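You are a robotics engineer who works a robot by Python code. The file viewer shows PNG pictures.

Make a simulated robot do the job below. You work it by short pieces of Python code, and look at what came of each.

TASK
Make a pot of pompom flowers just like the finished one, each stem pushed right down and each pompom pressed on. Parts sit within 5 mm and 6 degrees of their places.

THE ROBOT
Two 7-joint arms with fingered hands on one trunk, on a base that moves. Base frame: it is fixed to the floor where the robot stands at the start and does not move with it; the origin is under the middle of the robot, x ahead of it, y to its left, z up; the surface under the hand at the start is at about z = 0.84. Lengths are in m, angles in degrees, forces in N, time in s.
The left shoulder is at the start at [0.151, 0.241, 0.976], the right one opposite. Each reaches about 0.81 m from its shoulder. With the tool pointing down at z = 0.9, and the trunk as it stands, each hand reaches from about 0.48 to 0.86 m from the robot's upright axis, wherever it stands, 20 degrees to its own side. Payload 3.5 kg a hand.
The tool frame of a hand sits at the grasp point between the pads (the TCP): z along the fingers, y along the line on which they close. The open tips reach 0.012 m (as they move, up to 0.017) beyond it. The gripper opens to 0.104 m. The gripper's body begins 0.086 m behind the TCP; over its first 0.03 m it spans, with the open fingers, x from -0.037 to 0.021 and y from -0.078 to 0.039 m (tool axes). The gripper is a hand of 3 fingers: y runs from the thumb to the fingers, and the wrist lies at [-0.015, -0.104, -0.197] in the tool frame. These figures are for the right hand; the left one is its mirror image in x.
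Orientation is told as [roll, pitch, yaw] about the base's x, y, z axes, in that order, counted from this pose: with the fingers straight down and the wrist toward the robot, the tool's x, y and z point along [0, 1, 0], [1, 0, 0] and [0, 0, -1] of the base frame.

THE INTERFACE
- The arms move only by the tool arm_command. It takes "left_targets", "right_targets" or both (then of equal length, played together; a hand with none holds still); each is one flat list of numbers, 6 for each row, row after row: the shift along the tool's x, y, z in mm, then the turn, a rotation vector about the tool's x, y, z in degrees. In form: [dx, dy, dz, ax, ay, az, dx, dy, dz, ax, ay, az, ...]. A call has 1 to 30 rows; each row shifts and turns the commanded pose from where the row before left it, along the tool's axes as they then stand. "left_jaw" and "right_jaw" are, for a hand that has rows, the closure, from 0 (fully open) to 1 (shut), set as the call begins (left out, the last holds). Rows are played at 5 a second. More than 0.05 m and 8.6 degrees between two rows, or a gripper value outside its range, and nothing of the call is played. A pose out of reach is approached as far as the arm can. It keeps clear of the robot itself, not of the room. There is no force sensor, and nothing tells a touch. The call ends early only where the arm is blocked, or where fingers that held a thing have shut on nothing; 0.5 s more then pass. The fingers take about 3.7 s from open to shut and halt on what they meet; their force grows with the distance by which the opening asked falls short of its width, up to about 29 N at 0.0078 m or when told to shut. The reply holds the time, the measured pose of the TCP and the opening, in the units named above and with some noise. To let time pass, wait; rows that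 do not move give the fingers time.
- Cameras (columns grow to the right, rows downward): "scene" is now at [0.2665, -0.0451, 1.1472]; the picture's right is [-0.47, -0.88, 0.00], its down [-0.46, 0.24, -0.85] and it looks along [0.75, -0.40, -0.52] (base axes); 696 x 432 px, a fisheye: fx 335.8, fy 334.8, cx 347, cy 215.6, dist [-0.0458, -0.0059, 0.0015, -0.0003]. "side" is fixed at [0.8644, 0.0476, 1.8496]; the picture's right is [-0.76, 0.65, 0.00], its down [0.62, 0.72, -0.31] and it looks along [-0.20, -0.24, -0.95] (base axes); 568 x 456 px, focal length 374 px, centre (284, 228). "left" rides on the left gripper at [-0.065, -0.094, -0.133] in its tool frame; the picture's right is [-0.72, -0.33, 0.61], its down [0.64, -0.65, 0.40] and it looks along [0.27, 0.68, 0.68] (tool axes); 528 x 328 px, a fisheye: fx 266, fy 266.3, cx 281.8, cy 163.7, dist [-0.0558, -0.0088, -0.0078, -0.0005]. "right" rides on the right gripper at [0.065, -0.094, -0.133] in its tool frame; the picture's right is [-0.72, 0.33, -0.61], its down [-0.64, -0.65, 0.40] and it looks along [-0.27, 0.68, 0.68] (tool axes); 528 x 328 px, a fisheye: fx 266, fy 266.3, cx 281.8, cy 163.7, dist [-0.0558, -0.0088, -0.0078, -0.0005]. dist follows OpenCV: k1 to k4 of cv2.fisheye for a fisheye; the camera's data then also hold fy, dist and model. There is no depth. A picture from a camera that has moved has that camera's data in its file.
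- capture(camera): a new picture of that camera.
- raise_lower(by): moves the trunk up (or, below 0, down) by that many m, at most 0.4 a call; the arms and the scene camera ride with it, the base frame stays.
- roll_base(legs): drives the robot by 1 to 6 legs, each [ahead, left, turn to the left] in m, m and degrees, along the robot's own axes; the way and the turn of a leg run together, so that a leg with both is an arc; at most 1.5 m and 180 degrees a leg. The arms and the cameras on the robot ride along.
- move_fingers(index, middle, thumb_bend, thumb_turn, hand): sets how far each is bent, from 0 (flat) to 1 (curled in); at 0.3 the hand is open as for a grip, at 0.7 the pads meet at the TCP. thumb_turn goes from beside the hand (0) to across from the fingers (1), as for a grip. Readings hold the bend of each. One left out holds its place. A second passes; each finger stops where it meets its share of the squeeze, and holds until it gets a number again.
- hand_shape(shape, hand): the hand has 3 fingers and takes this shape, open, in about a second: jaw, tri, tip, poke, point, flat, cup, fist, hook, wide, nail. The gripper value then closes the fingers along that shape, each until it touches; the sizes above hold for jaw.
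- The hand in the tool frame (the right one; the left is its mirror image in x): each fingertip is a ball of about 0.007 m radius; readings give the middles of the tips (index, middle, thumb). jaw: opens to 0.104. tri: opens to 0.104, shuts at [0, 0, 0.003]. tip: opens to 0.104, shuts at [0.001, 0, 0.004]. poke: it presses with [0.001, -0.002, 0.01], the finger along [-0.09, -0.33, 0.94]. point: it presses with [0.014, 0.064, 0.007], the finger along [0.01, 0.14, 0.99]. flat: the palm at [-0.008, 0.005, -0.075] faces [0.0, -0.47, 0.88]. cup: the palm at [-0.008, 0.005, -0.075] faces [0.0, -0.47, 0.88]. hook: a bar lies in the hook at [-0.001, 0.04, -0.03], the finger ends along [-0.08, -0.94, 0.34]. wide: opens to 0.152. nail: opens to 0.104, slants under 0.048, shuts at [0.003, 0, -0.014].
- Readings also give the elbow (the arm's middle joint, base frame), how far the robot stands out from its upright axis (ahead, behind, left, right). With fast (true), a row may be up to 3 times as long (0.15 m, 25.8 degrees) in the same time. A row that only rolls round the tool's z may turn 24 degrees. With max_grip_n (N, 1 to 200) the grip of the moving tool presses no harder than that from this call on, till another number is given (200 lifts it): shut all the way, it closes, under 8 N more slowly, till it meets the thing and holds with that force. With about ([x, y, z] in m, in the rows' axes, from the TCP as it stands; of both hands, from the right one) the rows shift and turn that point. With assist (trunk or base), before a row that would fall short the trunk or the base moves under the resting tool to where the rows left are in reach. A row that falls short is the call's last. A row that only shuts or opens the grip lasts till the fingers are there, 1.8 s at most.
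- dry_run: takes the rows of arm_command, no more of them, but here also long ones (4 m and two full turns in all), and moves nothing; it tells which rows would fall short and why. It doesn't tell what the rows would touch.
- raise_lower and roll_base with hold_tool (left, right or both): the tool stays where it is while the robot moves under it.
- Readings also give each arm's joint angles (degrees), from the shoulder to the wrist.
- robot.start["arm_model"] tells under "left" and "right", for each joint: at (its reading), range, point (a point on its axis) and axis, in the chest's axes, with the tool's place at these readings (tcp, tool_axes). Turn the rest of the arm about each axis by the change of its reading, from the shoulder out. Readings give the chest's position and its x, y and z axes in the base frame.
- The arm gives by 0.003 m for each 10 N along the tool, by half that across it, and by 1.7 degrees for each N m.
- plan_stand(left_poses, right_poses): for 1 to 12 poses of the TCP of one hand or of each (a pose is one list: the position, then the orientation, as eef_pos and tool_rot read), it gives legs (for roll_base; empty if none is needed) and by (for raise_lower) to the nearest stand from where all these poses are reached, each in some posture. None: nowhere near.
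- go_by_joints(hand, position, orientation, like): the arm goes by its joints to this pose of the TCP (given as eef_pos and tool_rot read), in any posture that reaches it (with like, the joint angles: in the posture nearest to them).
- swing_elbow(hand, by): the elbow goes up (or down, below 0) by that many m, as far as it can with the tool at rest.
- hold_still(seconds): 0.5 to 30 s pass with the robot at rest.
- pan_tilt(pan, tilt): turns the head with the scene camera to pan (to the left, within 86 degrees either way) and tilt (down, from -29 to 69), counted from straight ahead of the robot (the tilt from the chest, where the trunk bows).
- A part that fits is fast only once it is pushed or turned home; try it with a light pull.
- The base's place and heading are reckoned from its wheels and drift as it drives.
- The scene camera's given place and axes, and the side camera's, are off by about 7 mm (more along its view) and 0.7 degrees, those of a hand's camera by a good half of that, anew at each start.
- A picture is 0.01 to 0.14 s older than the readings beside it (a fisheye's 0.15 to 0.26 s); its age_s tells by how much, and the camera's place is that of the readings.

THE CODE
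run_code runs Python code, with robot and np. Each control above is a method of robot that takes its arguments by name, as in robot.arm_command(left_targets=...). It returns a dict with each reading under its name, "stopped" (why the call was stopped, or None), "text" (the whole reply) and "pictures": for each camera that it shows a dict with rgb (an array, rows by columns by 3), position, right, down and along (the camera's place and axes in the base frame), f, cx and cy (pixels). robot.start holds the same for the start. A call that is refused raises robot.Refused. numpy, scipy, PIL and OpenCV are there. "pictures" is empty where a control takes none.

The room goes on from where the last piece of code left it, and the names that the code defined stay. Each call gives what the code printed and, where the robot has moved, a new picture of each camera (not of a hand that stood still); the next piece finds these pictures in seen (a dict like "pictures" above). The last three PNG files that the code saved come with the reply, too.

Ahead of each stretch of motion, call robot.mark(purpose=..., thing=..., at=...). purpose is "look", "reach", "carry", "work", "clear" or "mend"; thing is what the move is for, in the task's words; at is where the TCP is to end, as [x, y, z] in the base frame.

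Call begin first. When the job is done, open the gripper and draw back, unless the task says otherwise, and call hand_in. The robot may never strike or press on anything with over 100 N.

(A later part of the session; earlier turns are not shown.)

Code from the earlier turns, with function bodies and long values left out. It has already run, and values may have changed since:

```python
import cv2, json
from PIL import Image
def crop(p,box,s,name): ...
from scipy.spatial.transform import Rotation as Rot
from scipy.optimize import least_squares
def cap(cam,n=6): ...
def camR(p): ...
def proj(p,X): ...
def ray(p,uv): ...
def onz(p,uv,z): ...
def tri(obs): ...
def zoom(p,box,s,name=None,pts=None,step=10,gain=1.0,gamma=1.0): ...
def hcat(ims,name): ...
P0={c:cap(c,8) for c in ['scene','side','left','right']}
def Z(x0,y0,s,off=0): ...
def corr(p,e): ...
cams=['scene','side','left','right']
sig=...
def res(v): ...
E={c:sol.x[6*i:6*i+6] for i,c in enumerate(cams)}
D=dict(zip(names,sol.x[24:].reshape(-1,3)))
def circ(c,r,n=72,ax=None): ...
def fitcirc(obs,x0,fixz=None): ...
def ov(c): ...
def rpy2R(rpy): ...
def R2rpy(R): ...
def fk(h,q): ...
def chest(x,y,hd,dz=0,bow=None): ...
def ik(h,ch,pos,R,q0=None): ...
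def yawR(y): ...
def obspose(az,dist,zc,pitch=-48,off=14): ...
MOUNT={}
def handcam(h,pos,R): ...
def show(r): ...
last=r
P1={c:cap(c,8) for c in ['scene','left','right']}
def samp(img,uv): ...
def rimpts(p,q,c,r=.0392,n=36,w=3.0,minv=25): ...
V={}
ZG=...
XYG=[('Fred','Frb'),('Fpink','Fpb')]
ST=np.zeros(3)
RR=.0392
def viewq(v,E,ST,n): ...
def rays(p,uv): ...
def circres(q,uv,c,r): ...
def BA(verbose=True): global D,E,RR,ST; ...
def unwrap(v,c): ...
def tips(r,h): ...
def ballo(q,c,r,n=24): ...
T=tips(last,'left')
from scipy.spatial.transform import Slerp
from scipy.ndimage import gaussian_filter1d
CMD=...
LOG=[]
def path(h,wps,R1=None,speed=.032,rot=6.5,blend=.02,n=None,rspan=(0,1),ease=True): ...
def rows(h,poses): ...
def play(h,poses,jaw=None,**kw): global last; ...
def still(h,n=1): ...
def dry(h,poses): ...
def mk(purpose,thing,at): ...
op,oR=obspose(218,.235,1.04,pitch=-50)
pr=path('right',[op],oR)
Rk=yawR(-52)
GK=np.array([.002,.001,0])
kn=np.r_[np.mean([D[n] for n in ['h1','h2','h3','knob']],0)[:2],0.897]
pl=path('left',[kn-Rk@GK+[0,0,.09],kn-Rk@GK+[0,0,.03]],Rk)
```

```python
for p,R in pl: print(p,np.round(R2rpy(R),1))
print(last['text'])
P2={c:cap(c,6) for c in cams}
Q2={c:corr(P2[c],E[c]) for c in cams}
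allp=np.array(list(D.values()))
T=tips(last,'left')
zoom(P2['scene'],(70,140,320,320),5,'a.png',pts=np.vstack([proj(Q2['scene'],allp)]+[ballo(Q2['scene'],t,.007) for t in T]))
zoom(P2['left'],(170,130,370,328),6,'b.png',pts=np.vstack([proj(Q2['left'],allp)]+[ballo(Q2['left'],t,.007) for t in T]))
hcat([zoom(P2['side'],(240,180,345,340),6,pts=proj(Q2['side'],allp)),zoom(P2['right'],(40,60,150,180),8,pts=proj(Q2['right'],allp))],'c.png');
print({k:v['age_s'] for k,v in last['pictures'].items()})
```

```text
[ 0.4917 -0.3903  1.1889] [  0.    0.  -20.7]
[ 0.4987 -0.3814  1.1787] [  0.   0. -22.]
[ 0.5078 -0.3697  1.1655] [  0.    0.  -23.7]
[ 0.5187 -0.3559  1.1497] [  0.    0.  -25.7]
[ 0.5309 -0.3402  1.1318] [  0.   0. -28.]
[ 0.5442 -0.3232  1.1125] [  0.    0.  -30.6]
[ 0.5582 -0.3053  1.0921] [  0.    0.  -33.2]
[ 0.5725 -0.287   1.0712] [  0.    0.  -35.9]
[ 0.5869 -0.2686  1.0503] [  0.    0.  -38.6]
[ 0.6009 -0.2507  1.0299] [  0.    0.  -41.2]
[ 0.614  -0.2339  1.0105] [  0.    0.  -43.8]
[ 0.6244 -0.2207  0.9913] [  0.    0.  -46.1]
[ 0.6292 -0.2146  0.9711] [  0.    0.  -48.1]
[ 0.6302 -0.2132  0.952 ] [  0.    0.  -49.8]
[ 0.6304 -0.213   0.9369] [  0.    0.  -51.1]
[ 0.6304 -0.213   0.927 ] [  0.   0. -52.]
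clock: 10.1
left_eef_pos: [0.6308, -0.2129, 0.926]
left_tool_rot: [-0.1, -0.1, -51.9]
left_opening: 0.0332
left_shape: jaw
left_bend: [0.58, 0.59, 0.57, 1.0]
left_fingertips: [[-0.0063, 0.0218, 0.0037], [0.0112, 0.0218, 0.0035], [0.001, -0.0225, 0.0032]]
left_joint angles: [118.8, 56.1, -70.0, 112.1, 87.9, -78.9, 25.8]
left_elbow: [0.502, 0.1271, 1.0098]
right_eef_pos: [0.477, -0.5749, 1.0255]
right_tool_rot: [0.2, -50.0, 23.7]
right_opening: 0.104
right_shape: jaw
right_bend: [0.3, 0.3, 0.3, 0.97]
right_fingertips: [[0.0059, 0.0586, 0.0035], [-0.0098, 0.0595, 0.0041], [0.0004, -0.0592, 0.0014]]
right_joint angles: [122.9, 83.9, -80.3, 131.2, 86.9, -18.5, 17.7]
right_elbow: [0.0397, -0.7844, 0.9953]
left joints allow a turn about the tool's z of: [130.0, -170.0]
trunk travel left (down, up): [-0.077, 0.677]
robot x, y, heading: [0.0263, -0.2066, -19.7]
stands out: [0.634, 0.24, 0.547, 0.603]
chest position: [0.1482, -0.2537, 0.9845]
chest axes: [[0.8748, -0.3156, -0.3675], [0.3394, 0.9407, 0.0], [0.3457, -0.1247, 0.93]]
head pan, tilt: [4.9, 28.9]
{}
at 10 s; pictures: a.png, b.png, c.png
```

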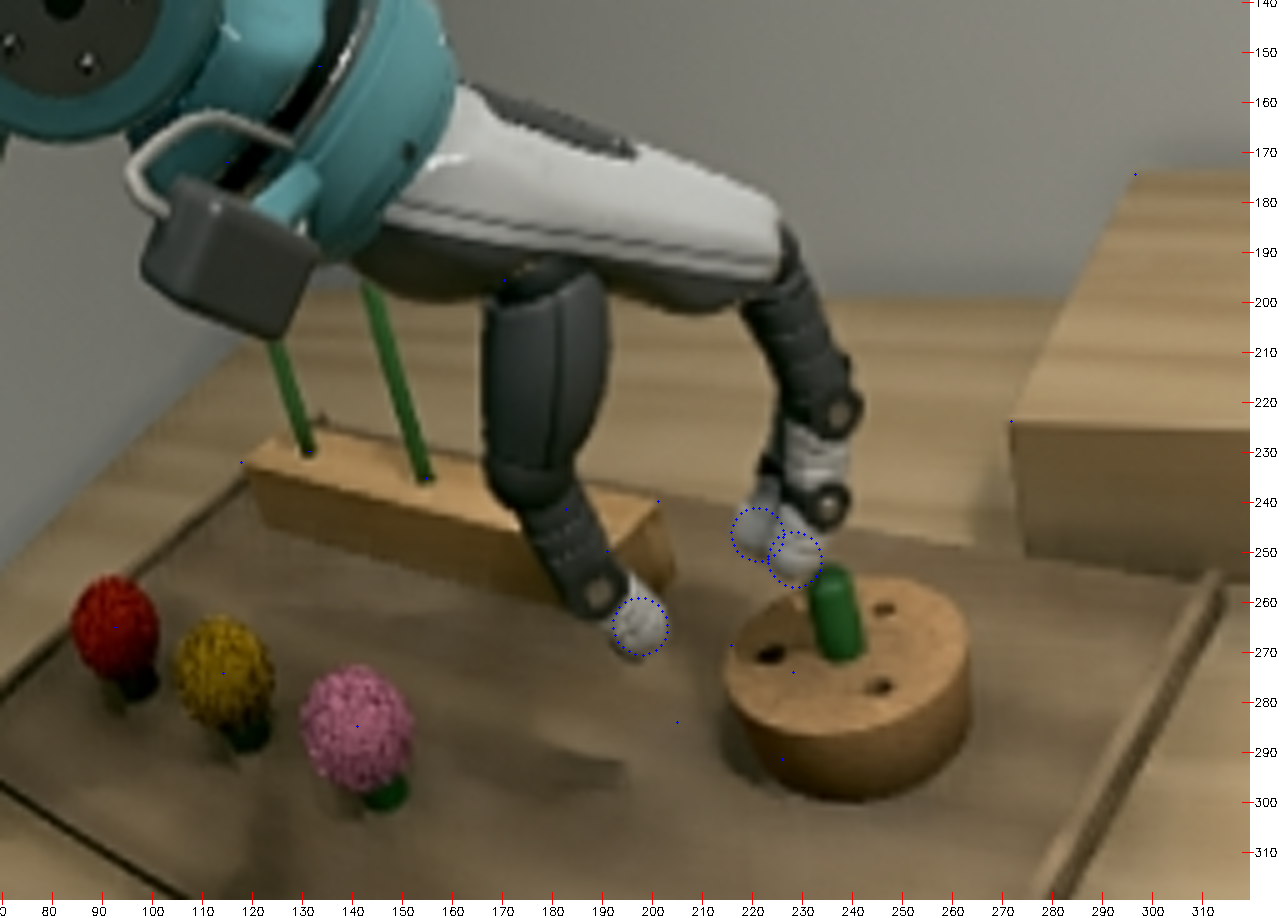

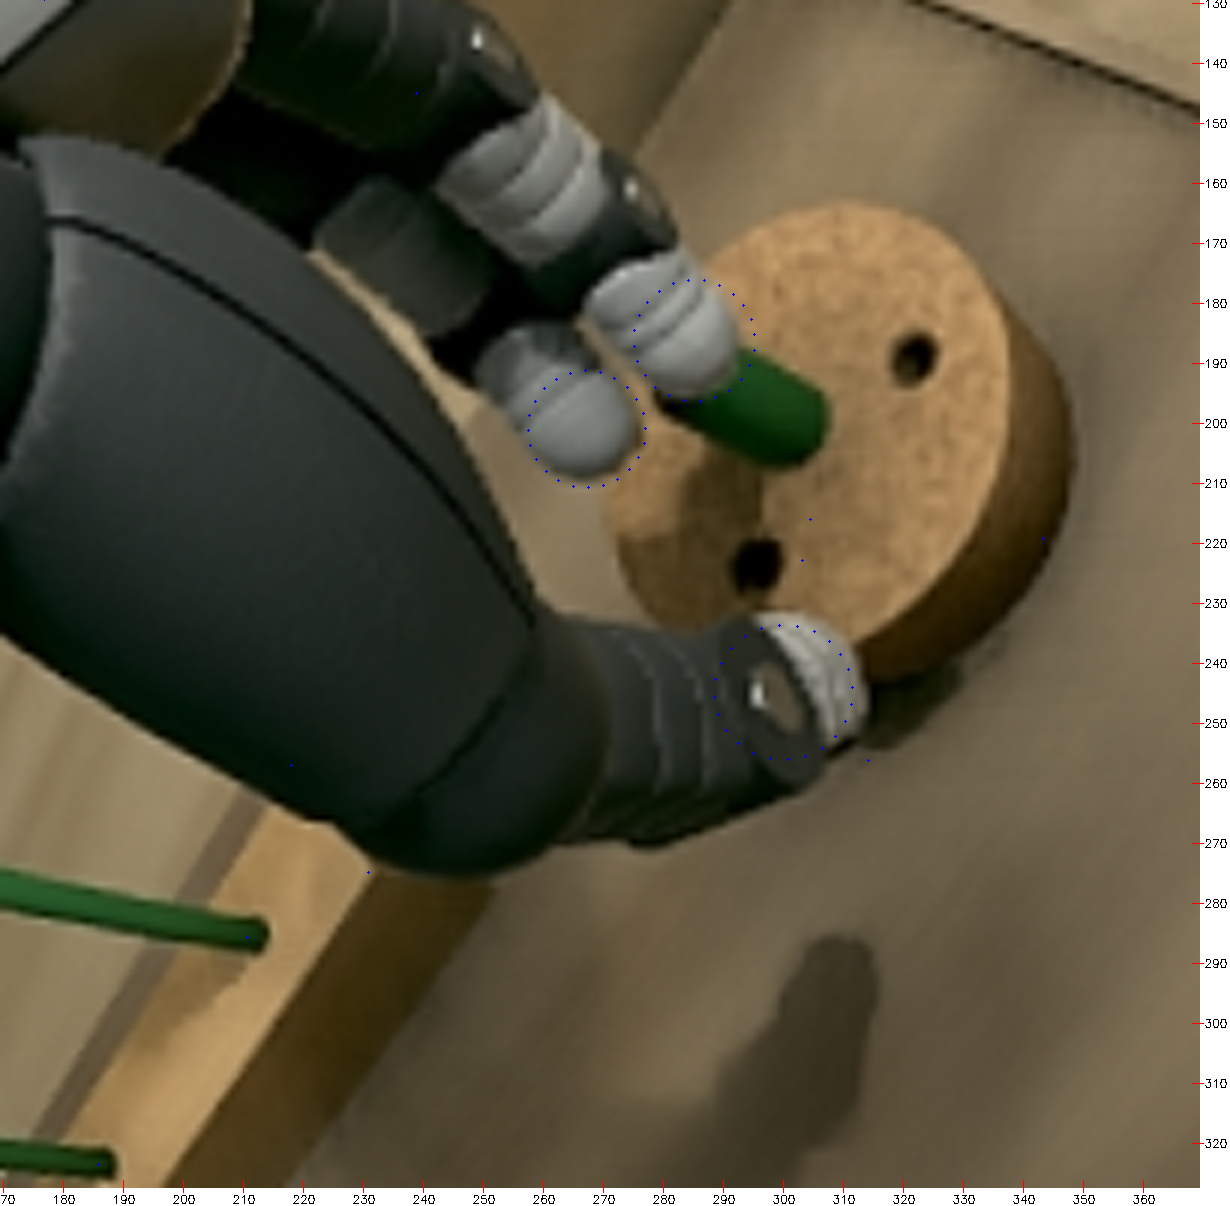

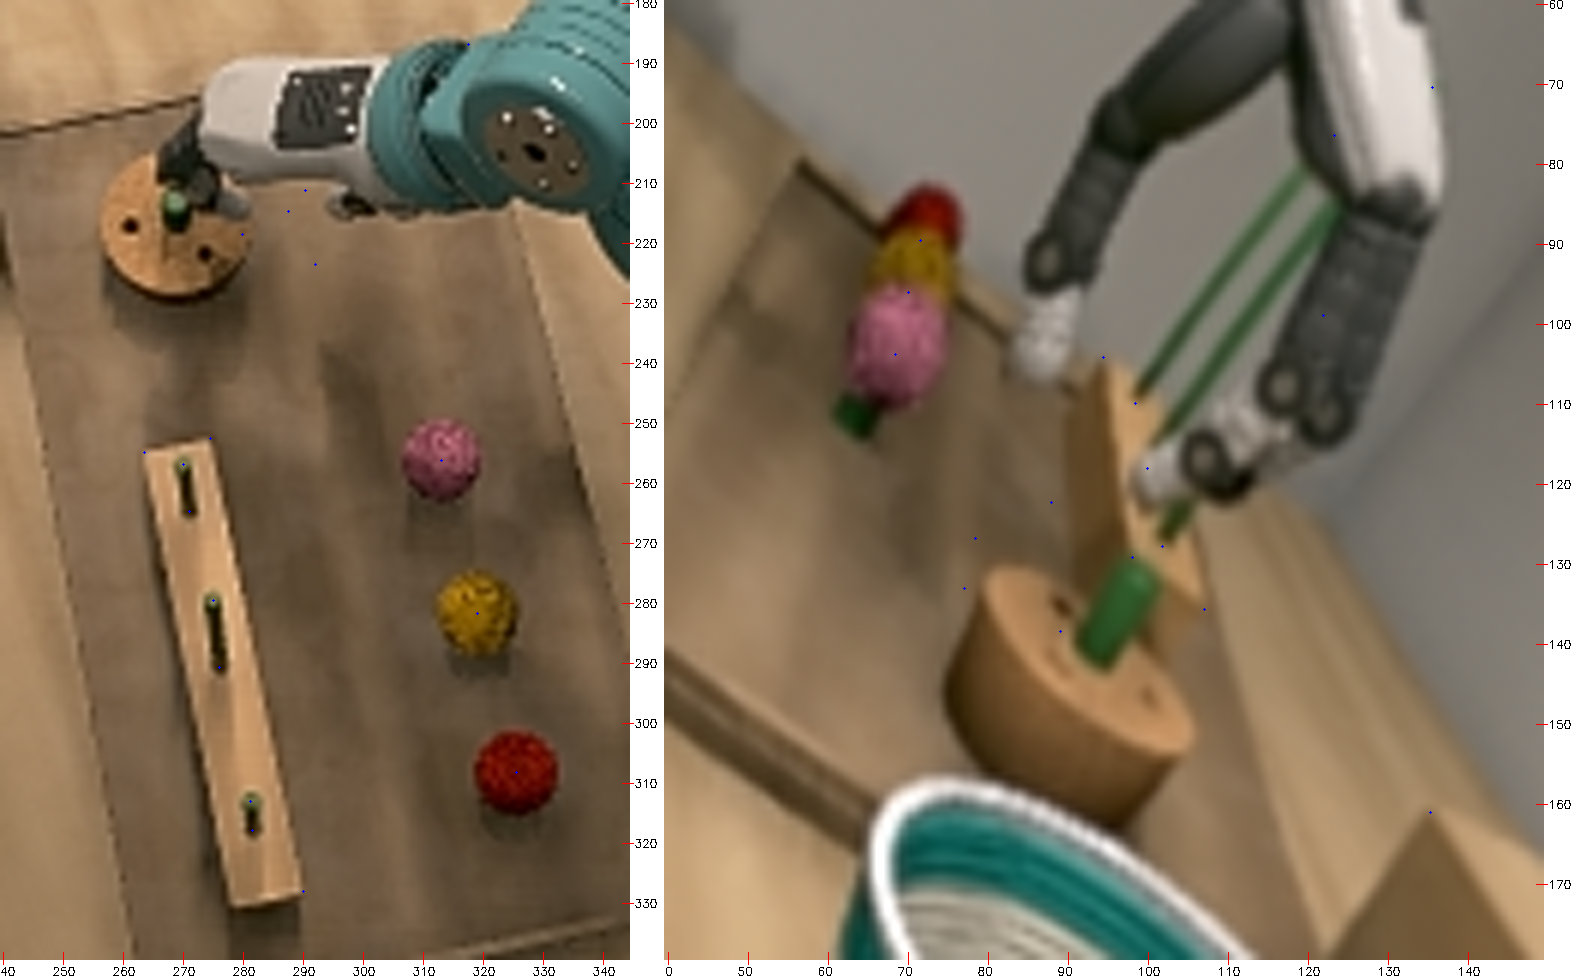

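```python
def darkc(p,uv,r=4,it=3):
    G=p['rgbf'][...,0]; u=np.array(uv,float)
    yy,xx=np.mgrid[:G.shape[0],:G.shape[1]]
    for i in range(it):
        d=np.hypot(xx-u[0],yy-u[1]); m=d<=r; bg=np.percentile(G[(d>r-.5)&(d<=r+1)],25)
        lo=G[m].min(); w=np.clip((bg-G[m])/(bg-lo)-.2,0,.6); u=np.array([(xx[m]*w).sum(),(yy[m]*w).sum()])/w.sum()
    return u
a2=Z(70,140,5); b2=Z(170,130,6); s2=Z(240,180,6); r2=Z(40,60,8,664)
V['scene2']=dict(cam='scene',p=P2['scene'],stand=1,rims={n:rimpts(P2['scene'],Q2['scene'],D[n]) for n in ['rim','Frim']},pts=dict(red=a2(115,628),yel=a2(223,673),pink=a2(357,728),Mb=a2(308,452),Lb=a2(426,479),
  g1=darkc(P2['scene'],a2(770,654)),g2=darkc(P2['scene'],a2(879,687)),g3=darkc(P2['scene'],a2(884,609)),box=a2(1010,423)))
V['left2']=dict(cam='left',p=P2['left'],stand=1,rims={},pts=dict(g1=darkc(P2['left'],b2(757,564),6),g2=darkc(P2['left'],b2(914,360),6),Sb=b2(251,935),Lb=b2(100,1165),rk1=b2(377,868)))
V['side0']['pts'].update(g1=darkc(P2['side'],s2(204,254),2.5),g3=darkc(P2['side'],s2(130,225),2.5))
V['right2']=dict(cam='right',p=P2['right'],stand=1,rims={n:rimpts(P2['right'],Q2['right'],D[n]) for n in ['rim','Frim']},pts=dict(pink=r2(899,347),box=r2(1434,811)))
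del V['left2']['pts']['rk1']
D['g1']=onz(Q2['scene'],V['scene2']['pts']['g1'],.879);D['g2']=onz(Q2['scene'],V['scene2']['pts']['g2'],.879);D['g3']=onz(Q2['scene'],V['scene2']['pts']['g3'],.879)
ZG[2]=('h1','h2','h3','g1','g2','g3')
zoom(P2['right'],(40,95,300,295),5,'a.png',pts=np.vstack([proj(Q2['right'],allp)]+list(V['right2']['rims'].values())));
```

```text
at 10 s; pictures: a.png
```

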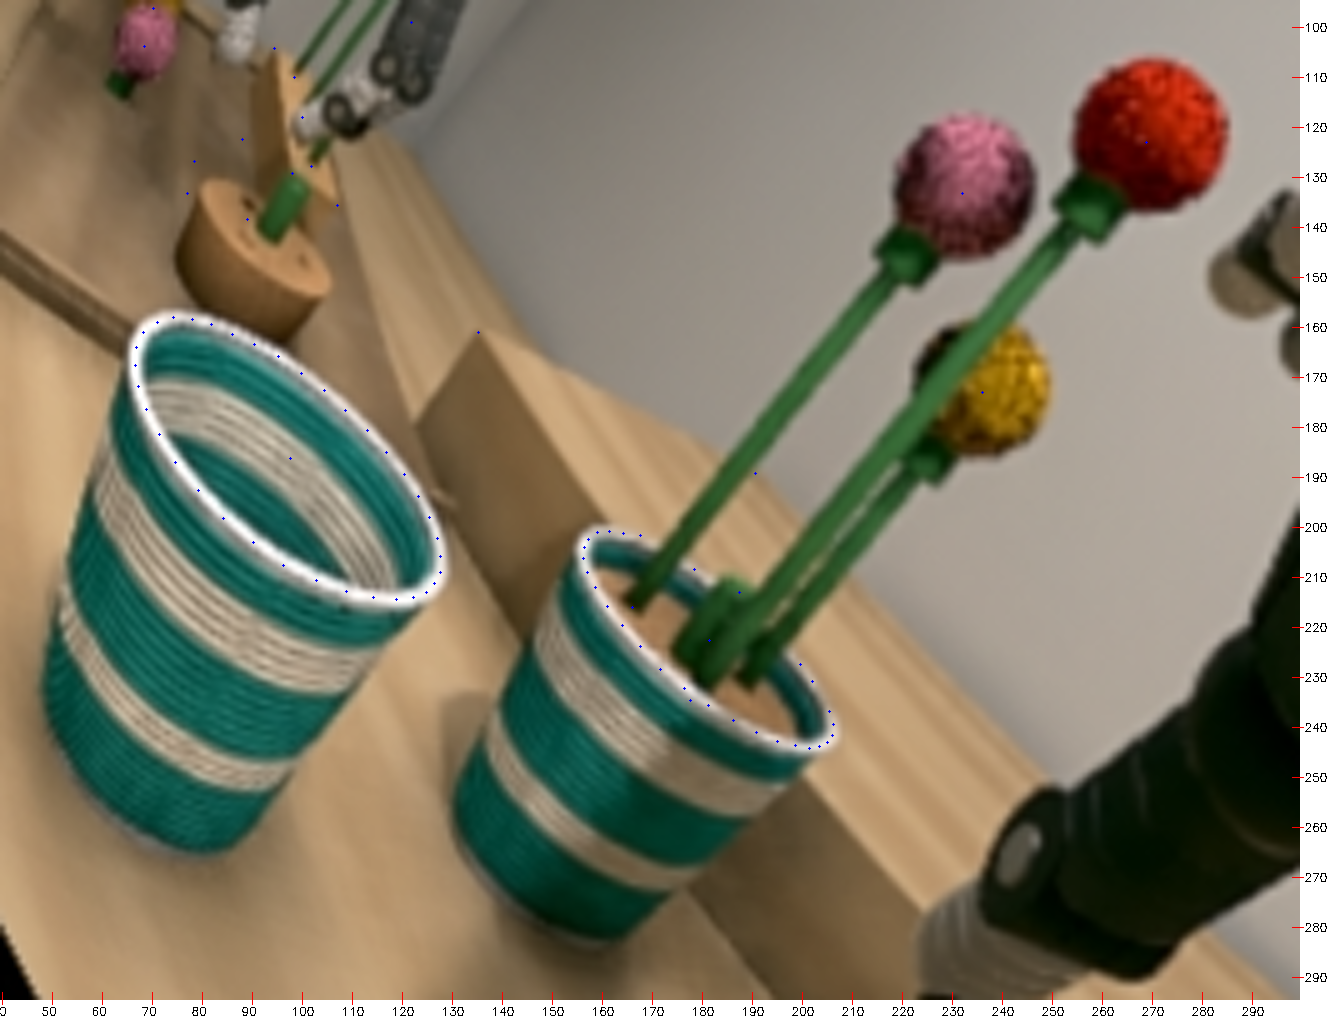

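```python
a3=Z(40,95,5)
V['right2']['pts'].update(Fred=a3(1150,135),Fpink=a3(965,186),Fyel=a3(983,389),Fpb=a3(637,604),Frb=a3(706,682),box=a3(479,330))
def colscore(p,col):
    I=p['rgbf']+6; R_,G_,B_=I[...,0],I[...,1],I[...,2]; s=R_+G_+B_
    return {'red':(R_-G_)/s,'yel':(G_-B_)/s,'pink':(R_+B_-2*G_)/s,'green':(G_-R_)/s}[col]
def ballfit(p,q,c,col,r=.0165,w=3.5,fixr=False):
    Sg=colscore(p,col); c=np.array(c); C=ballo(q,c,r,48); c2=proj(q,c)[0]; pts=[]
    inner=np.median(samp(Sg,c2+(C-c2)*.55))
    for u in C:
        nn=(u-c2)/np.linalg.norm(u-c2); s=np.arange(-w,w+.01,.1); L=u+s[:,None]*nn; v=samp(Sg,L)
        rgb=np.stack([samp(p['rgbf'][...,k],L) for k in range(3)],1)
        if v[0]<inner*.6 or v[-1]>inner*.55: continue
        g=np.linalg.norm(rgb-rgb[-3:].mean(0),axis=1); j=np.argmax(v<(v[0]+v[-1])/2)
        ref=g[max(j-15,0):max(j-9,1)].mean(); ks=np.where(g>ref/2)[0]
        if ref<15 or not len(ks): continue
        k=ks[-1]
        if abs(k-j)<10: pts.append(L[k])
    pts=np.array(pts); d=rays(q,pts); dist=np.linalg.norm(c-q['position'])
    def f(x): return (np.arccos(d@rays(q,x[:2])[0])-np.arcsin((r if fixr else x[2]/1000)/dist))*q['f']
    s=least_squares(f,[*c2,r*1000],loss='soft_l1',f_scale=.3)
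    return s.x[:2],s.x[2],pts
for k,ns in [('scene2',['Fred','Fpink']),('scene1',['Fred','Fpink']),('right2',['Fred','Fpink'])]:
    for n in ns:
        q=corr(V[k]['p'],E[V[k]['cam']]); u,rr_,pts=ballfit(V[k]['p'],q,D[n],n[1:]); print(k,n,u,rr_,len(pts),V[k]['pts'].get(n)); V[k]['pts'][n]=u
MN={'left':np.array([-.0648,-.0942,-.1327]),'right':np.array([.0648,-.0942,-.1327])}
def toolcam(h,e):
    q=dict(P0[h]); q['position']=MN[h]; q['right'],q['down'],q['along']=MOUNT[h][1].T; return corr(q,e)
def toolpose(h,p,n=np.zeros(6)):
    q=corr(p,n); R=camR(q)@MOUNT[h][1].T; return q['position']-R@MN[h],R
TIPOBS=[('left',[0.0112,0.0218,0.0035],b2(578,420)),('left',[-0.0063,0.0218,0.0037],b2(688,341)),('left',[0.011,0.059,0.0039],(254.0,165.6))]
XTIP=[('left2','scene2',[0.0112,0.0218,0.0035],a2(756,532)),('left2','scene2',[-0.0063,0.0218,0.0037],a2(794,558)),('left2','scene2',[0.001,-0.0225,0.0032],a2(640,626))]
import inspect
def EXTRA(E_,ST_,N,D_):
    r=[(proj(toolcam(h,E_[h]),x)[0]-uv)/.8 for h,x,uv in TIPOBS]
    for kh,kv,x,uv in XTIP:
        tp,tR=toolpose(V[kh]['cam'],V[kh]['p'],N[kh]); r.append((proj(viewq(V[kv],E_,ST_,N[kv]),tp+tR@x)[0]-uv)/.6)
    return r
def BA(show=()):
    global E,D,ST,RR
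    names=sorted({n for v in V.values() for n in list(v['pts'])+list(v['rims'])}); vk=list(V)
    sv=np.r_[[.0005]*3,[np.radians(.06)]*3]
    def un(x):
        return {c:x[6*i:6*i+6] for i,c in enumerate(cams)},x[24:27],x[27],dict(zip(vk,x[28:28+6*len(vk)].reshape(-1,6))),dict(zip(names,x[28+6*len(vk):].reshape(-1,3)))
    def f(x):
        E_,ST_,RR_,N,D_=un(x)
        r=[E_[c]/sig[c] for c in cams]+[ST_/[.003,.003,.005]]+[N[k]/sv for k in vk]+EXTRA(E_,ST_,N,D_)
        for k,v in V.items():
            q=viewq(v,E_,ST_,N[k])
            if v['pts']:
                ns=list(v['pts']); w=np.array([0.7 if n[:2] in('tr','bo','rk','Fk') or n in('Fpb','Frb') else 0.3 for n in ns])
                e=((proj(q,[D_[n] for n in ns])-np.array([v['pts'][n] for n in ns]))/w[:,None]).ravel(); r.append(e/(1+(e/3)**2)**.25)
            for n,uv in v['rims'].items():
                if len(uv): e=circres(q,uv,D_[n],RR_)/.5; r.append(e/(1+(e/1.5)**2)**.35)
        for g in ZG:
            z=np.array([D_[n][2] for n in g]); r.append((z-z.mean())/0.0003)
        for a,b in XYG: r.append((D_[a]-D_[b])[:2]/.0004)
        r.append(np.concatenate([(D_[n]-D[n])/.05 for n in names]))
        return np.concatenate(r)
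    x0=np.concatenate([E[c] for c in cams]+[ST,[RR]]+[V[k].get('n',np.zeros(6)) for k in vk]+[D[n] for n in names])
    s=least_squares(f,x0,x_scale=.001,max_nfev=8)
    E,ST,RR,N,D_=un(s.x); D.update(D_)
    sd_=np.sqrt(np.diag(np.linalg.inv(s.jac.T@s.jac)))
    for k in vk: V[k]['n']=N[k]; V[k]['q']=viewq(V[k],E,ST,N[k])
    for i,c in enumerate(cams): print(c,E[c][:3]*1000,np.degrees(E[c][3:]),'+-',np.round(sd_[6*i:6*i+3]*1000,1))
    print('stand',ST,'RR',RR,'rms',np.sqrt(np.mean(s.fun**2)))
    for k in vk: print('  ',k,np.round(N[k][:3]*1000,1),np.round(np.degrees(N[k][3:]),2))
    for n in show: print(n,D[n],{k:np.round(proj(v['q'],D[n])[0]-v['pts'][n],1).tolist() for k,v in V.items() if n in v['pts']})
BA(['g1','g2','g3','rim','Frim','Fred','Fpink','Fyel','Fpb','Fknob','Sb','Stop','Lb','Ltop','Mb','Mtop','red','yel','pink'])
g=np.array([D[n] for n in ['g1','g2','g3']]); print(g.mean(0),np.degrees(np.arctan2(*(g-g.mean(0))[:,1::-1].T)),np.linalg.norm(g-g.mean(0),axis=1))
```

```text
scene2 Fred [460.3979 113.2378] 17.638897082700655 39 None
scene2 Fpink [425.724  140.0027] 18.082652629014326 44 None
scene1 Fred [460.051  112.1441] 17.665193186567656 42 (460.125, 111.875)
scene1 Fpink [425.3793 138.9484] 17.888812061932907 42 (425.125, 138.875)
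right2 Fred [269.6595 121.5968] 17.22352129806307 24 (269.6, 121.6)
right2 Fpink [232.7222 132.0837] 17.47022400726994 31 (232.6, 131.8)
scene [ 1.8187 -1.3066 -5.7426] [-0.2233 -0.2522  0.1373] +- [0.9 0.9 0.8]
side [-0.9854 -0.2663 -0.16  ] [-0.0847  0.0064 -0.2524] +- [2.4 2.5 2.4]
left [1.7458 0.2828 4.4719] [-0.3631  0.0616 -0.2137] +- [0.5 0.5 0.9]
right [ 2.3573  3.7536 -4.8749] [ 0.1296 -0.0405  0.3873] +- [1.  0.8 0.9]
stand [-0.0003 -0.0008  0.0015] RR 0.03935507790716332 rms 0.56656665774398
   scene0 [-0.   0.1 -0.3] [-0.02 -0.03 -0.04]
   side0 [-0. -0. -0.] [-0.  0. -0.]
   left0 [ 0.3  0.3 -0. ] [-0.04  0.04  0.01]
   right0 [ 0.5 -0.5  0. ] [0.03 0.08 0.08]
   scene1 [0.2 0.  0.1] [0.02 0.03 0.03]
   left1 [-0.  0.  0.] [ 0.01 -0.02  0.01]
   right1 [-0.2  0.4 -0.4] [ 0.   -0.04 -0.03]
   scene2 [-0.1 -0.1  0.1] [0.   0.   0.01]
   left2 [-0.1 -0.2  0. ] [ 0.01 -0.01 -0.03]
   right2 [-0.3  0.2  0.2] [-0.02 -0.04 -0.02]
g1 [ 0.6583 -0.2173  0.8787] {'side0': [5.3, 0.5], 'scene2': [0.1, 0.4], 'left2': [-0.2, -0.2]}
g2 [ 0.6378 -0.2477  0.8786] {'scene2': [-0.5, 0.4], 'left2': [-0.2, -0.3]}
g3 [ 0.6744 -0.2502  0.8785] {'side0': [5.6, 0.1], 'scene2': [0.2, -0.3]}
rim [ 0.4873 -0.4367  0.9284] {}
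Frim [ 0.6044 -0.491   0.9287] {}
Fred [ 0.5863 -0.5021  1.0907] {'scene0': [-0.1, -0.4], 'side0': [0.1, -0.0], 'scene1': [0.1, -0.0], 'left1': [0.2, 0.0], 'scene2': [-0.1, -0.1], 'right2': [-0.2, 0.1]}
Fpink [ 0.603  -0.4699  1.0558] {'scene0': [0.1, 0.1], 'side0': [0.0, -0.1], 'scene1': [0.0, -0.0], 'left1': [0.1, -0.0], 'scene2': [-0.0, -0.2], 'right2': [-0.2, 0.0]}
Fyel [ 0.6235 -0.501   1.021 ] {'scene0': [-0.1, 0.2], 'side0': [0.0, -0.0], 'right2': [0.1, -0.1]}
Fpb [ 0.6028 -0.47    0.921 ] {'scene0': [-0.3, 0.7], 'side0': [0.1, -0.4], 'left0': [-0.2, -0.7], 'right0': [0.4, -0.0], 'scene1': [0.0, -0.7], 'left1': [-0.3, -0.3], 'right2': [-0.5, -0.4]}
Fknob [ 0.6041 -0.4897  0.9441] {'scene0': [0.3, 0.3], 'side0': [-0.3, -0.7], 'left0': [-0.7, -0.9], 'scene1': [-0.0, 0.3], 'left1': [-0.1, 0.6]}
Sb [ 0.7506 -0.1403  0.8791] {'scene0': [-0.1, -0.1], 'side0': [-0.2, -0.2], 'left0': [0.1, 0.0], 'right0': [0.0, -0.1], 'scene1': [0.3, -0.1], 'left2': [-0.0, 0.3]}
Stop [ 0.7498 -0.1402  0.9631] {'scene0': [-0.1, -0.0], 'side0': [0.0, 0.0], 'left0': [0.2, -0.0], 'right0': [0.2, -0.1], 'scene1': [-0.1, 0.2]}
Lb [ 0.7843 -0.0786  0.8792] {'scene0': [-0.1, -0.1], 'side0': [-0.0, 0.1], 'left0': [-0.0, 0.0], 'right0': [-0.1, 0.2], 'scene1': [0.1, -0.1], 'scene2': [0.0, -0.1], 'left2': [0.2, 0.0]}
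Ltop [ 0.7832 -0.0789  1.0326] {'scene0': [-0.2, 0.0], 'side0': [-0.1, -0.1], 'left0': [0.1, -0.3], 'scene1': [-0.1, 0.1]}
Mb [ 0.8175 -0.0168  0.8792] {'scene0': [-0.0, -0.0], 'side0': [-0.1, 0.1], 'left0': [-0.0, 0.3], 'right0': [-0.0, 0.2], 'scene1': [0.1, 0.1], 'scene2': [0.1, -0.1]}
Mtop [ 0.817  -0.0177  0.9972] {'scene0': [-0.0, 0.1], 'side0': [-0.1, -0.1], 'left0': [-0.0, -0.1], 'scene1': [-0.1, -0.1]}
red [0.716  0.0371 0.8761] {'scene0': [-0.1, 0.1], 'side0': [-0.1, -0.1], 'left0': [0.1, -0.1], 'right0': [-0.0, -0.0], 'scene1': [-0.1, -0.1], 'scene2': [-0.0, 0.0]}
yel [ 0.6832 -0.0244  0.8761] {'scene0': [-0.1, 0.0], 'side0': [-0.0, -0.2], 'left0': [0.0, 0.1], 'right0': [0.1, 0.0], 'scene1': [-0.1, -0.2], 'scene2': [0.1, 0.1]}
pink [ 0.6496 -0.0857  0.8762] {'scene0': [0.1, 0.2], 'side0': [0.0, 0.1], 'left0': [0.0, 0.0], 'right0': [-0.0, -0.1], 'scene1': [0.1, 0.1], 'scene2': [-0.1, -0.2], 'right2': [-0.1, 0.2]}
[ 0.6568 -0.2384  0.8786] [  85.9104 -154.013   -33.8466] [0.0211 0.0212 0.0212]
at 10 s; pictures: none, as the robot has not moved
```

```python
print({c:P2[c]['age_s'] for c in cams})
for n in ['g1','g3']: del V['side0']['pts'][n]
last=robot.hold_still(seconds=0.6); print(last['clock'],last['left_eef_pos'],last['left_fingertips'])
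P3={c:cap(c,6) for c in cams}; Q3={c:corr(P3[c],E[c]) for c in cams}
g=np.array([D[n] for n in ['g1','g2','g3']])
hcat([zoom(P3['side'],(240,190,300,250),8,pts=proj(Q3['side'],g)),zoom(P3['scene'],(200,230,290,310),7,pts=proj(Q3['scene'],g))],'a.png')
zoom(P3['left'],(240,130,360,270),7,'b.png',pts=proj(Q3['left'],g));
```

```text
{'scene': 0.195, 'side': 0.105, 'left': 0.209, 'right': 0.251}
10.8 [0.6308, -0.2129, 0.9262] [[-0.0063, 0.0218, 0.0037], [0.0112, 0.0218, 0.0035], [0.001, -0.0225, 0.0032]]
at 11 s; pictures: scene, side, a.png, b.png
```

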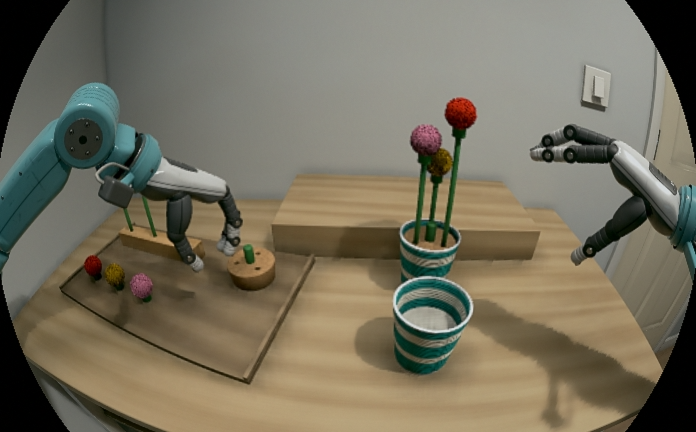

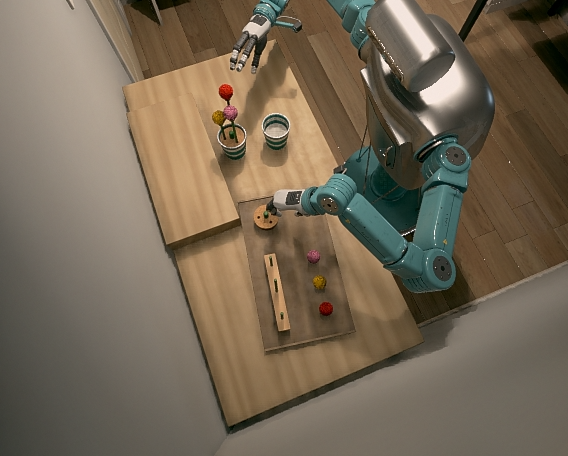

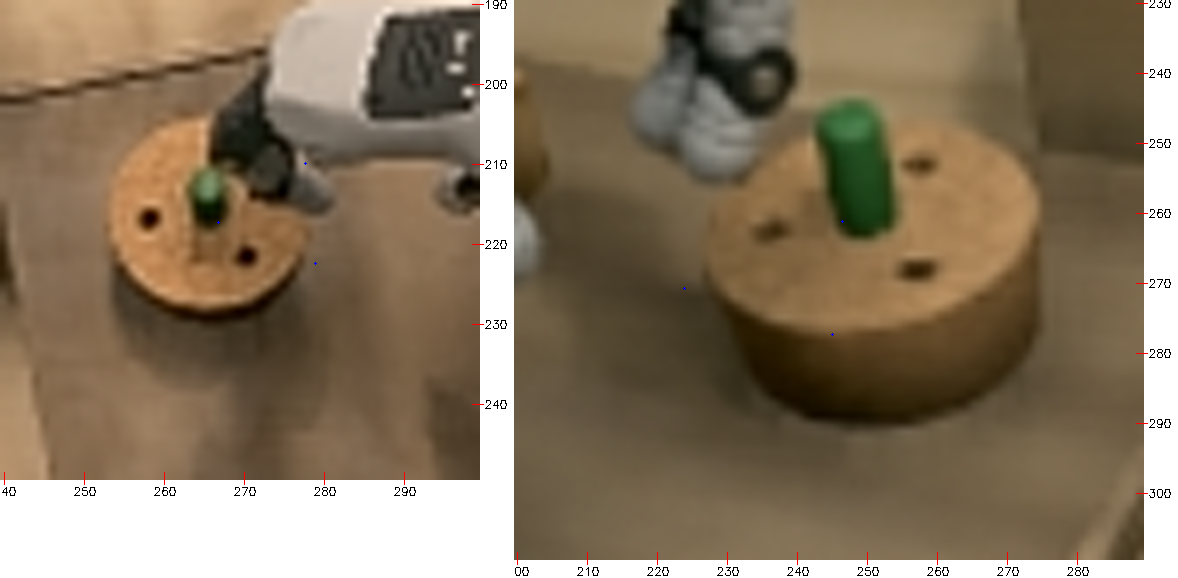

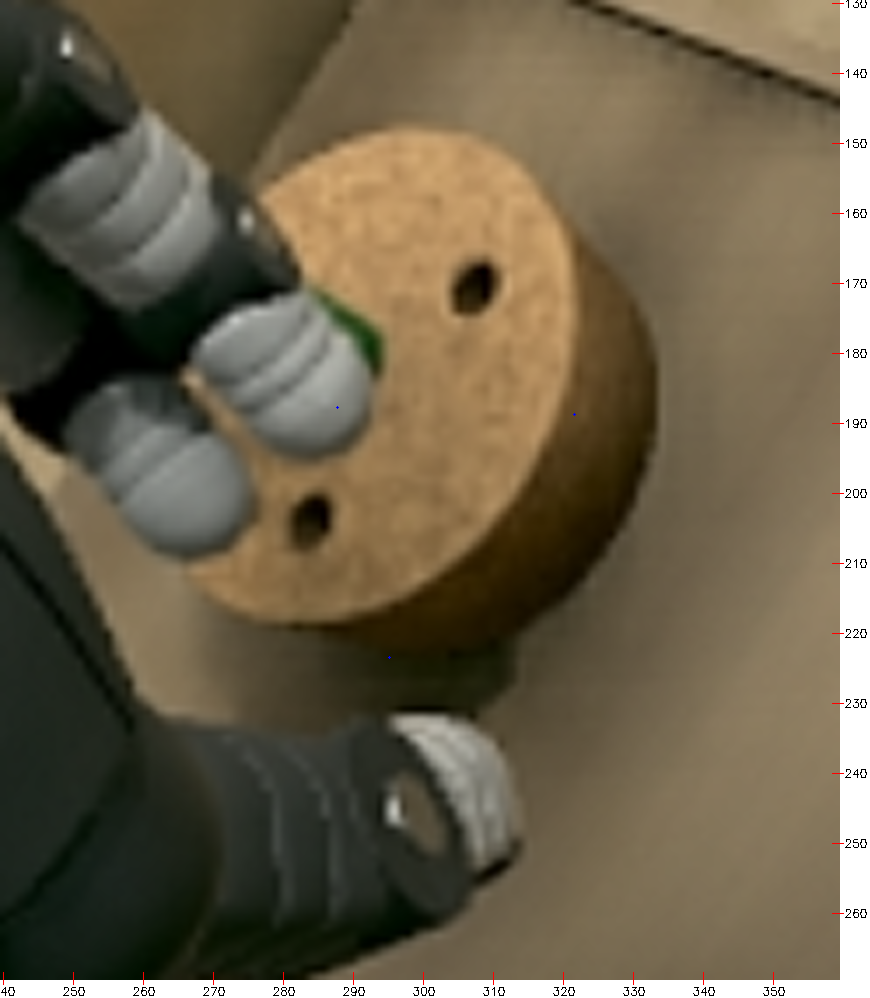

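```python
for k in ['scene2','left2']:
    for n in ['g1','g2','g3']: V[k]['pts'].pop(n,None)
z1=Z(240,190,8);z2=Z(200,230,7,514);z3=Z(240,130,7)
obs={'side':dict(g1=darkc(P3['side'],z1(247,256),2.5),g3=darkc(P3['side'],z1(149,217),2.5)),
'scene':dict(g1=darkc(P3['scene'],z2(771,230)),g2=darkc(P3['scene'],z2(917,270)),g3=darkc(P3['scene'],z2(919,164))),
'left':dict(g1=darkc(P3['left'],z3(311,521),5.5),g2=darkc(P3['left'],z3(473,287),5.5))}
for c,k in [('side','side0'),('scene','scene2'),('left','left2')]:
    V[k]['pts'].update(obs[c])
    for n,uv in obs[c].items(): D[n]=onz(V[k]['q'],uv,.8787); print(c,n,D[n])
BA(['g1','g2','g3','rim'])
g=np.array([D[n] for n in ['g1','g2','g3']]); print(g.mean(0),np.degrees(np.arctan2(*(g-g.mean(0))[:,1::-1].T)),np.linalg.norm(g-g.mean(0),axis=1))
print(toolpose('left',P2['left'],V['left2']['n'])[0],toolpose('left',P3['left'])[0],CMD['left'][0])
```

```text
side g1 [ 0.6749 -0.2345  0.8787]
side g3 [ 0.6917 -0.2666  0.8787]
scene g1 [ 0.674  -0.2353  0.8787]
scene g2 [ 0.6548 -0.265   0.8787]
scene g3 [ 0.6908 -0.2669  0.8787]
left g1 [ 0.675  -0.2349  0.8787]
left g2 [ 0.6557 -0.2657  0.8787]
scene [ 1.9823 -1.3945 -5.7171] [-0.2211 -0.2516  0.1397] +- [0.9 0.8 0.8]
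side [-0.5466 -0.7483  0.4916] [-0.0876 -0.0248 -0.2544] +- [2.4 2.5 2.3]
left [1.974  0.5155 4.3437] [-0.3272  0.0626 -0.1599] +- [0.5 0.5 0.9]
right [ 2.4511  3.7187 -4.8496] [ 0.1206 -0.0484  0.3963] +- [1.  0.8 0.9]
stand [-0.0002 -0.0011  0.0018] RR 0.03933691321758228 rms 0.43939909593666665
   scene0 [-0.   0.1 -0.3] [-0.02 -0.03 -0.03]
   side0 [-0. -0.  0.] [-0. -0. -0.]
   left0 [0.3 0.2 0. ] [-0.04  0.04 -0.01]
   right0 [ 0.5 -0.4  0. ] [0.02 0.07 0.08]
   scene1 [ 0.2 -0.   0.1] [0.01 0.02 0.02]
   left1 [-0.1 -0.1  0.1] [ 0.01 -0.03 -0.01]
   right1 [-0.2  0.4 -0.4] [ 0.   -0.04 -0.03]
   scene2 [-0.1 -0.1  0.1] [ 0.01 -0.    0.01]
   left2 [ 0.1 -0.1 -0. ] [0.01 0.   0.  ]
   right2 [-0.2  0.2  0.3] [-0.02 -0.03 -0.02]
g1 [ 0.6745 -0.2349  0.8786] {'side0': [0.1, -0.0], 'scene2': [-0.3, -0.1], 'left2': [-0.0, -0.2]}
g2 [ 0.6549 -0.2653  0.8788] {'scene2': [0.1, -0.0], 'left2': [0.0, 0.1]}
g3 [ 0.6913 -0.267   0.8787] {'side0': [0.0, -0.1], 'scene2': [-0.0, -0.1]}
rim [ 0.4872 -0.4368  0.9286] {}
[ 0.6736 -0.2557  0.8787] [  87.3514 -152.8993  -32.5414] [0.0208 0.0209 0.021 ]
[ 0.6306 -0.213   0.9268] [ 0.6305 -0.2129  0.9271] [ 0.6304 -0.213   0.927 ]
at 11 s; pictures: none, as the robot has not moved
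```

```python
kn=np.r_[g.mean(0)[:2],0.894]; tg=kn-Rk@GK
mk('reach','cork plug of the pot',tg)
play('left',path('left',[tg+[0,0,.033],tg],blend=.009,speed=.02))
def look(cs=('scene','left','right'),n=5):
    P={c:cap(c,n) for c in cs}; return P,{c:corr(P[c],E[c]) for c in cs}
P4,Q4=look()
T=tips(last,'left')
def around(q,X,w,h=None):
    h=h or w; u,v=proj(q,X)[0]; H,W=q['rgb'].shape[:2]
    x0=int(np.clip(u-w,0,W-2*w)); y0=int(np.clip(v-h,0,H-2*h)); return (x0,y0,x0+2*w,y0+2*h)
hcat([zoom(P4[c],around(Q4[c],kn,w),s,pts=np.vstack([proj(Q4[c],g)]+[ballo(Q4[c],t,.007) for t in T])) for c,w,s in [('scene',35,7),('left',60,4),('right',30,8)]],'a.png');
```

```text
left t 12.6 stop None pos [0.6729, -0.258, 0.8941] err mm [ 1.5 -1.8  0.1] rot [-0.1, -0.1, -51.9] cmd [  0.   0. -52.] open 0.0332
   tips [[-0.0063, 0.0218, 0.0037], [0.0112, 0.0218, 0.0035], [0.001, -0.0225, 0.0032]] elbow [0.5266, 0.0812, 1.0006] q [114.5, 47.3, -72.3, 101.8, 81.6, -74.7, 23.3] chest [0.1482, -0.2537, 0.9845]
at 13 s; pictures: scene, left, side, a.png
```

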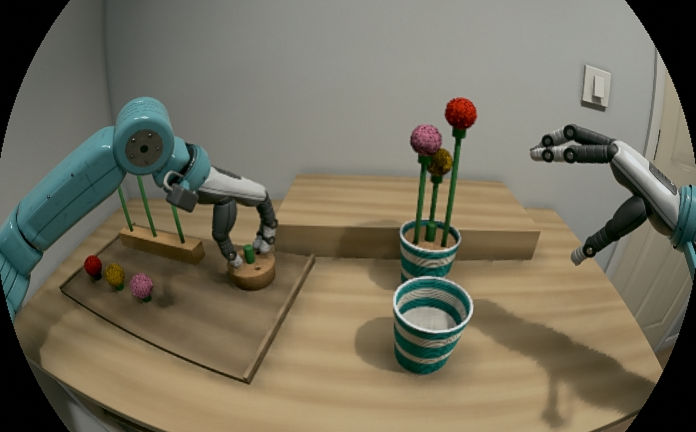

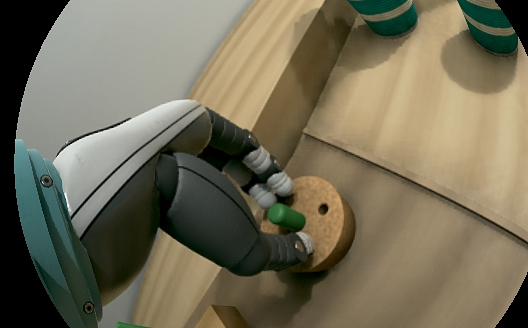

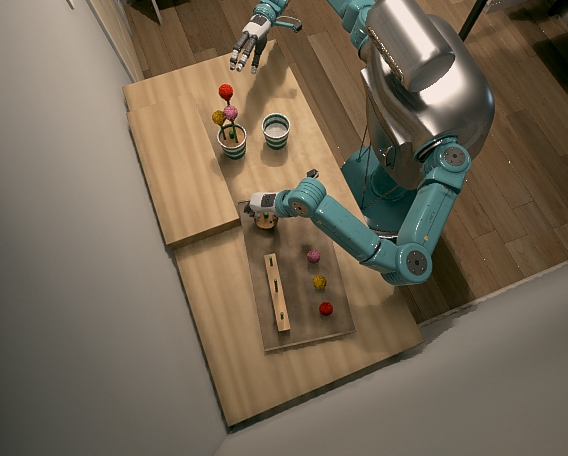

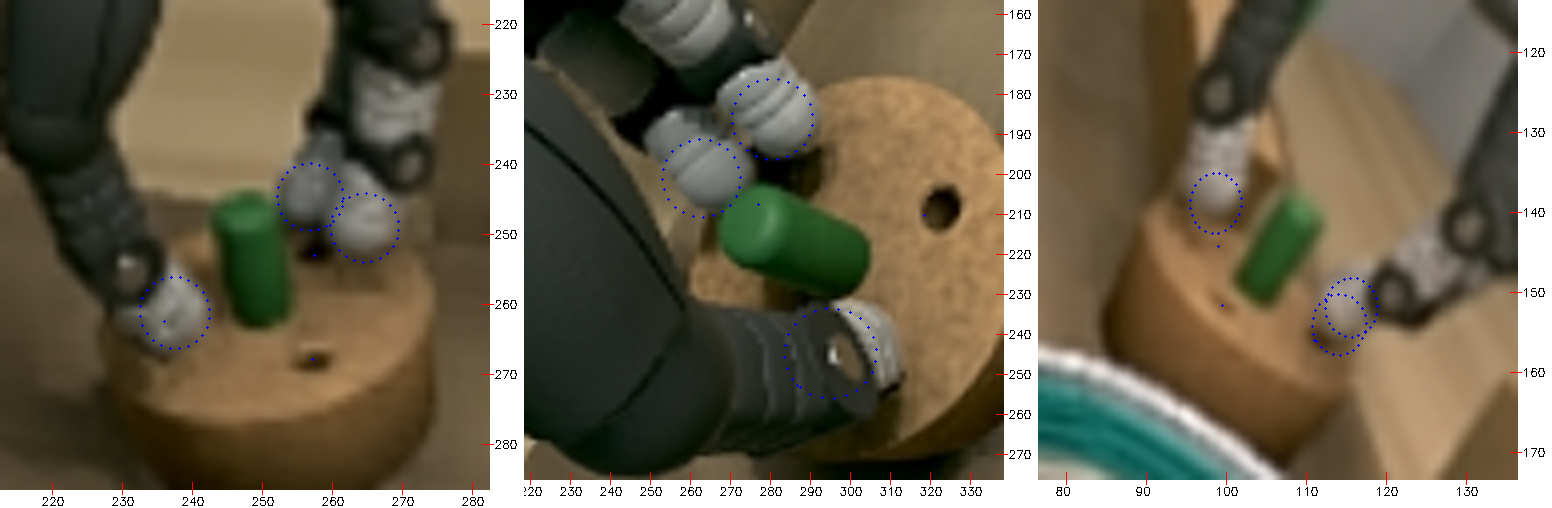

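```python
def cmdcam(p,h='left',off=np.zeros(3)):
    q=dict(p); pos,R=CMD[h]; q['position']=pos+off+R@MN[h]; q['right'],q['down'],q['along']=(R@MOUNT[h][1]).T; return corr(q,E[h])
qc=cmdcam(P4['left'])
u=darkc(P4['left'],(322.5,208.3),6.5); e=onz(qc,u,.8787)-D['g2']; print(u,e, onz(qc,(275.3,213),.903)-kn, toolpose('left',P4['left'])[0]-CMD['left'][0])
if np.linalg.norm(e)<.002:
    play('left',still('left',1),jaw=1.0)
    play('left',still('left',1))
    P5,Q5=look(); T=tips(last,'left')
    hcat([zoom(P5[c],around(Q4[c],kn,w),s) for c,w,s in [('scene',35,7),('left',60,4),('right',30,8)]],'a.png');
```

```text
[323.2035 208.4061] [-0.0019  0.001  -0.0001] [-0.0021  0.0015  0.009 ] [-0.0006 -0.0026 -0.001 ]
at 13 s; pictures: none, as the robot has not moved
```

```python
p_=CMD['left'][0]+[-.0017,.0011,0]
play('left',[(p_,Rk)]*6,jaw=1.0)
P5,Q5=look(); T=tips(last,'left')
u=darkc(P5['left'],(320,208),6.5); print(u,onz(cmdcam(P5['left']),u,.8787)-D['g2'],toolpose('left',P5['left'])[0]-CMD['left'][0], onz(V['scene2']['q'],darkc(P5['scene'],(257,268)),.8787)-D['g2'])
hcat([zoom(P5[c],around(Q4[c],kn,w),s) for c,w,s in [('scene',35,7),('left',60,4),('right',30,8)]],'a.png');
print(last['text'])
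```

```text
left t 14.3 stop None pos [0.6703, -0.2559, 0.8959] err mm [ 0.6 -0.8  1.9] rot [-0.1, -0.1, -51.9] cmd [  0.   0. -52.] open 0.0088
   tips [[-0.0064, 0.0086, 0.0031], [0.0104, 0.0089, 0.003], [0.0002, -0.0126, 0.0025]] elbow [0.529, 0.0832, 0.9969] q [114.6, 47.6, -72.2, 102.3, 81.8, -74.9, 23.5] chest [0.1482, -0.2537, 0.9845]
[323.1145 209.3511] [-0.0036  0.0027 -0.0001] [-0.0013 -0.0018  0.0007] [-0.0017  0.0018 -0.0001]
clock: 14.3
left_eef_pos: [0.6703, -0.2559, 0.8959]
left_tool_rot: [-0.1, -0.1, -51.9]
left_opening: 0.0088
left_shape: jaw
left_bend: [0.7, 0.69, 0.65, 1.0]
left_fingertips: [[-0.0064, 0.0086, 0.0031], [0.0104, 0.0089, 0.003], [0.0002, -0.0126, 0.0025]]
left_joint angles: [114.6, 47.6, -72.2, 102.3, 81.8, -74.9, 23.5]
left_elbow: [0.529, 0.0832, 0.9969]
right_eef_pos: [0.4771, -0.5749, 1.0255]
right_tool_rot: [0.2, -50.0, 23.7]
right_opening: 0.104
right_shape: jaw
right_bend: [0.3, 0.3, 0.3, 0.97]
right_fingertips: [[0.0059, 0.0586, 0.0035], [-0.0098, 0.0595, 0.0041], [0.0004, -0.0592, 0.0014]]
right_joint angles: [122.9, 83.9, -80.3, 131.2, 86.9, -18.5, 17.7]
right_elbow: [0.0397, -0.7844, 0.9953]
left joints allow a turn about the tool's z of: [100.0, -160.0]
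trunk travel left (down, up): [-0.077, 0.677]
robot x, y, heading: [0.0263, -0.2066, -19.7]
stands out: [0.677, 0.24, 0.517, 0.603]
chest position: [0.1482, -0.2537, 0.9845]
chest axes: [[0.8748, -0.3156, -0.3675], [0.3393, 0.9407, 0.0], [0.3457, -0.1247, 0.93]]
head pan, tilt: [4.9, 28.9]
at 14 s; pictures: scene, left, side, a.png
```

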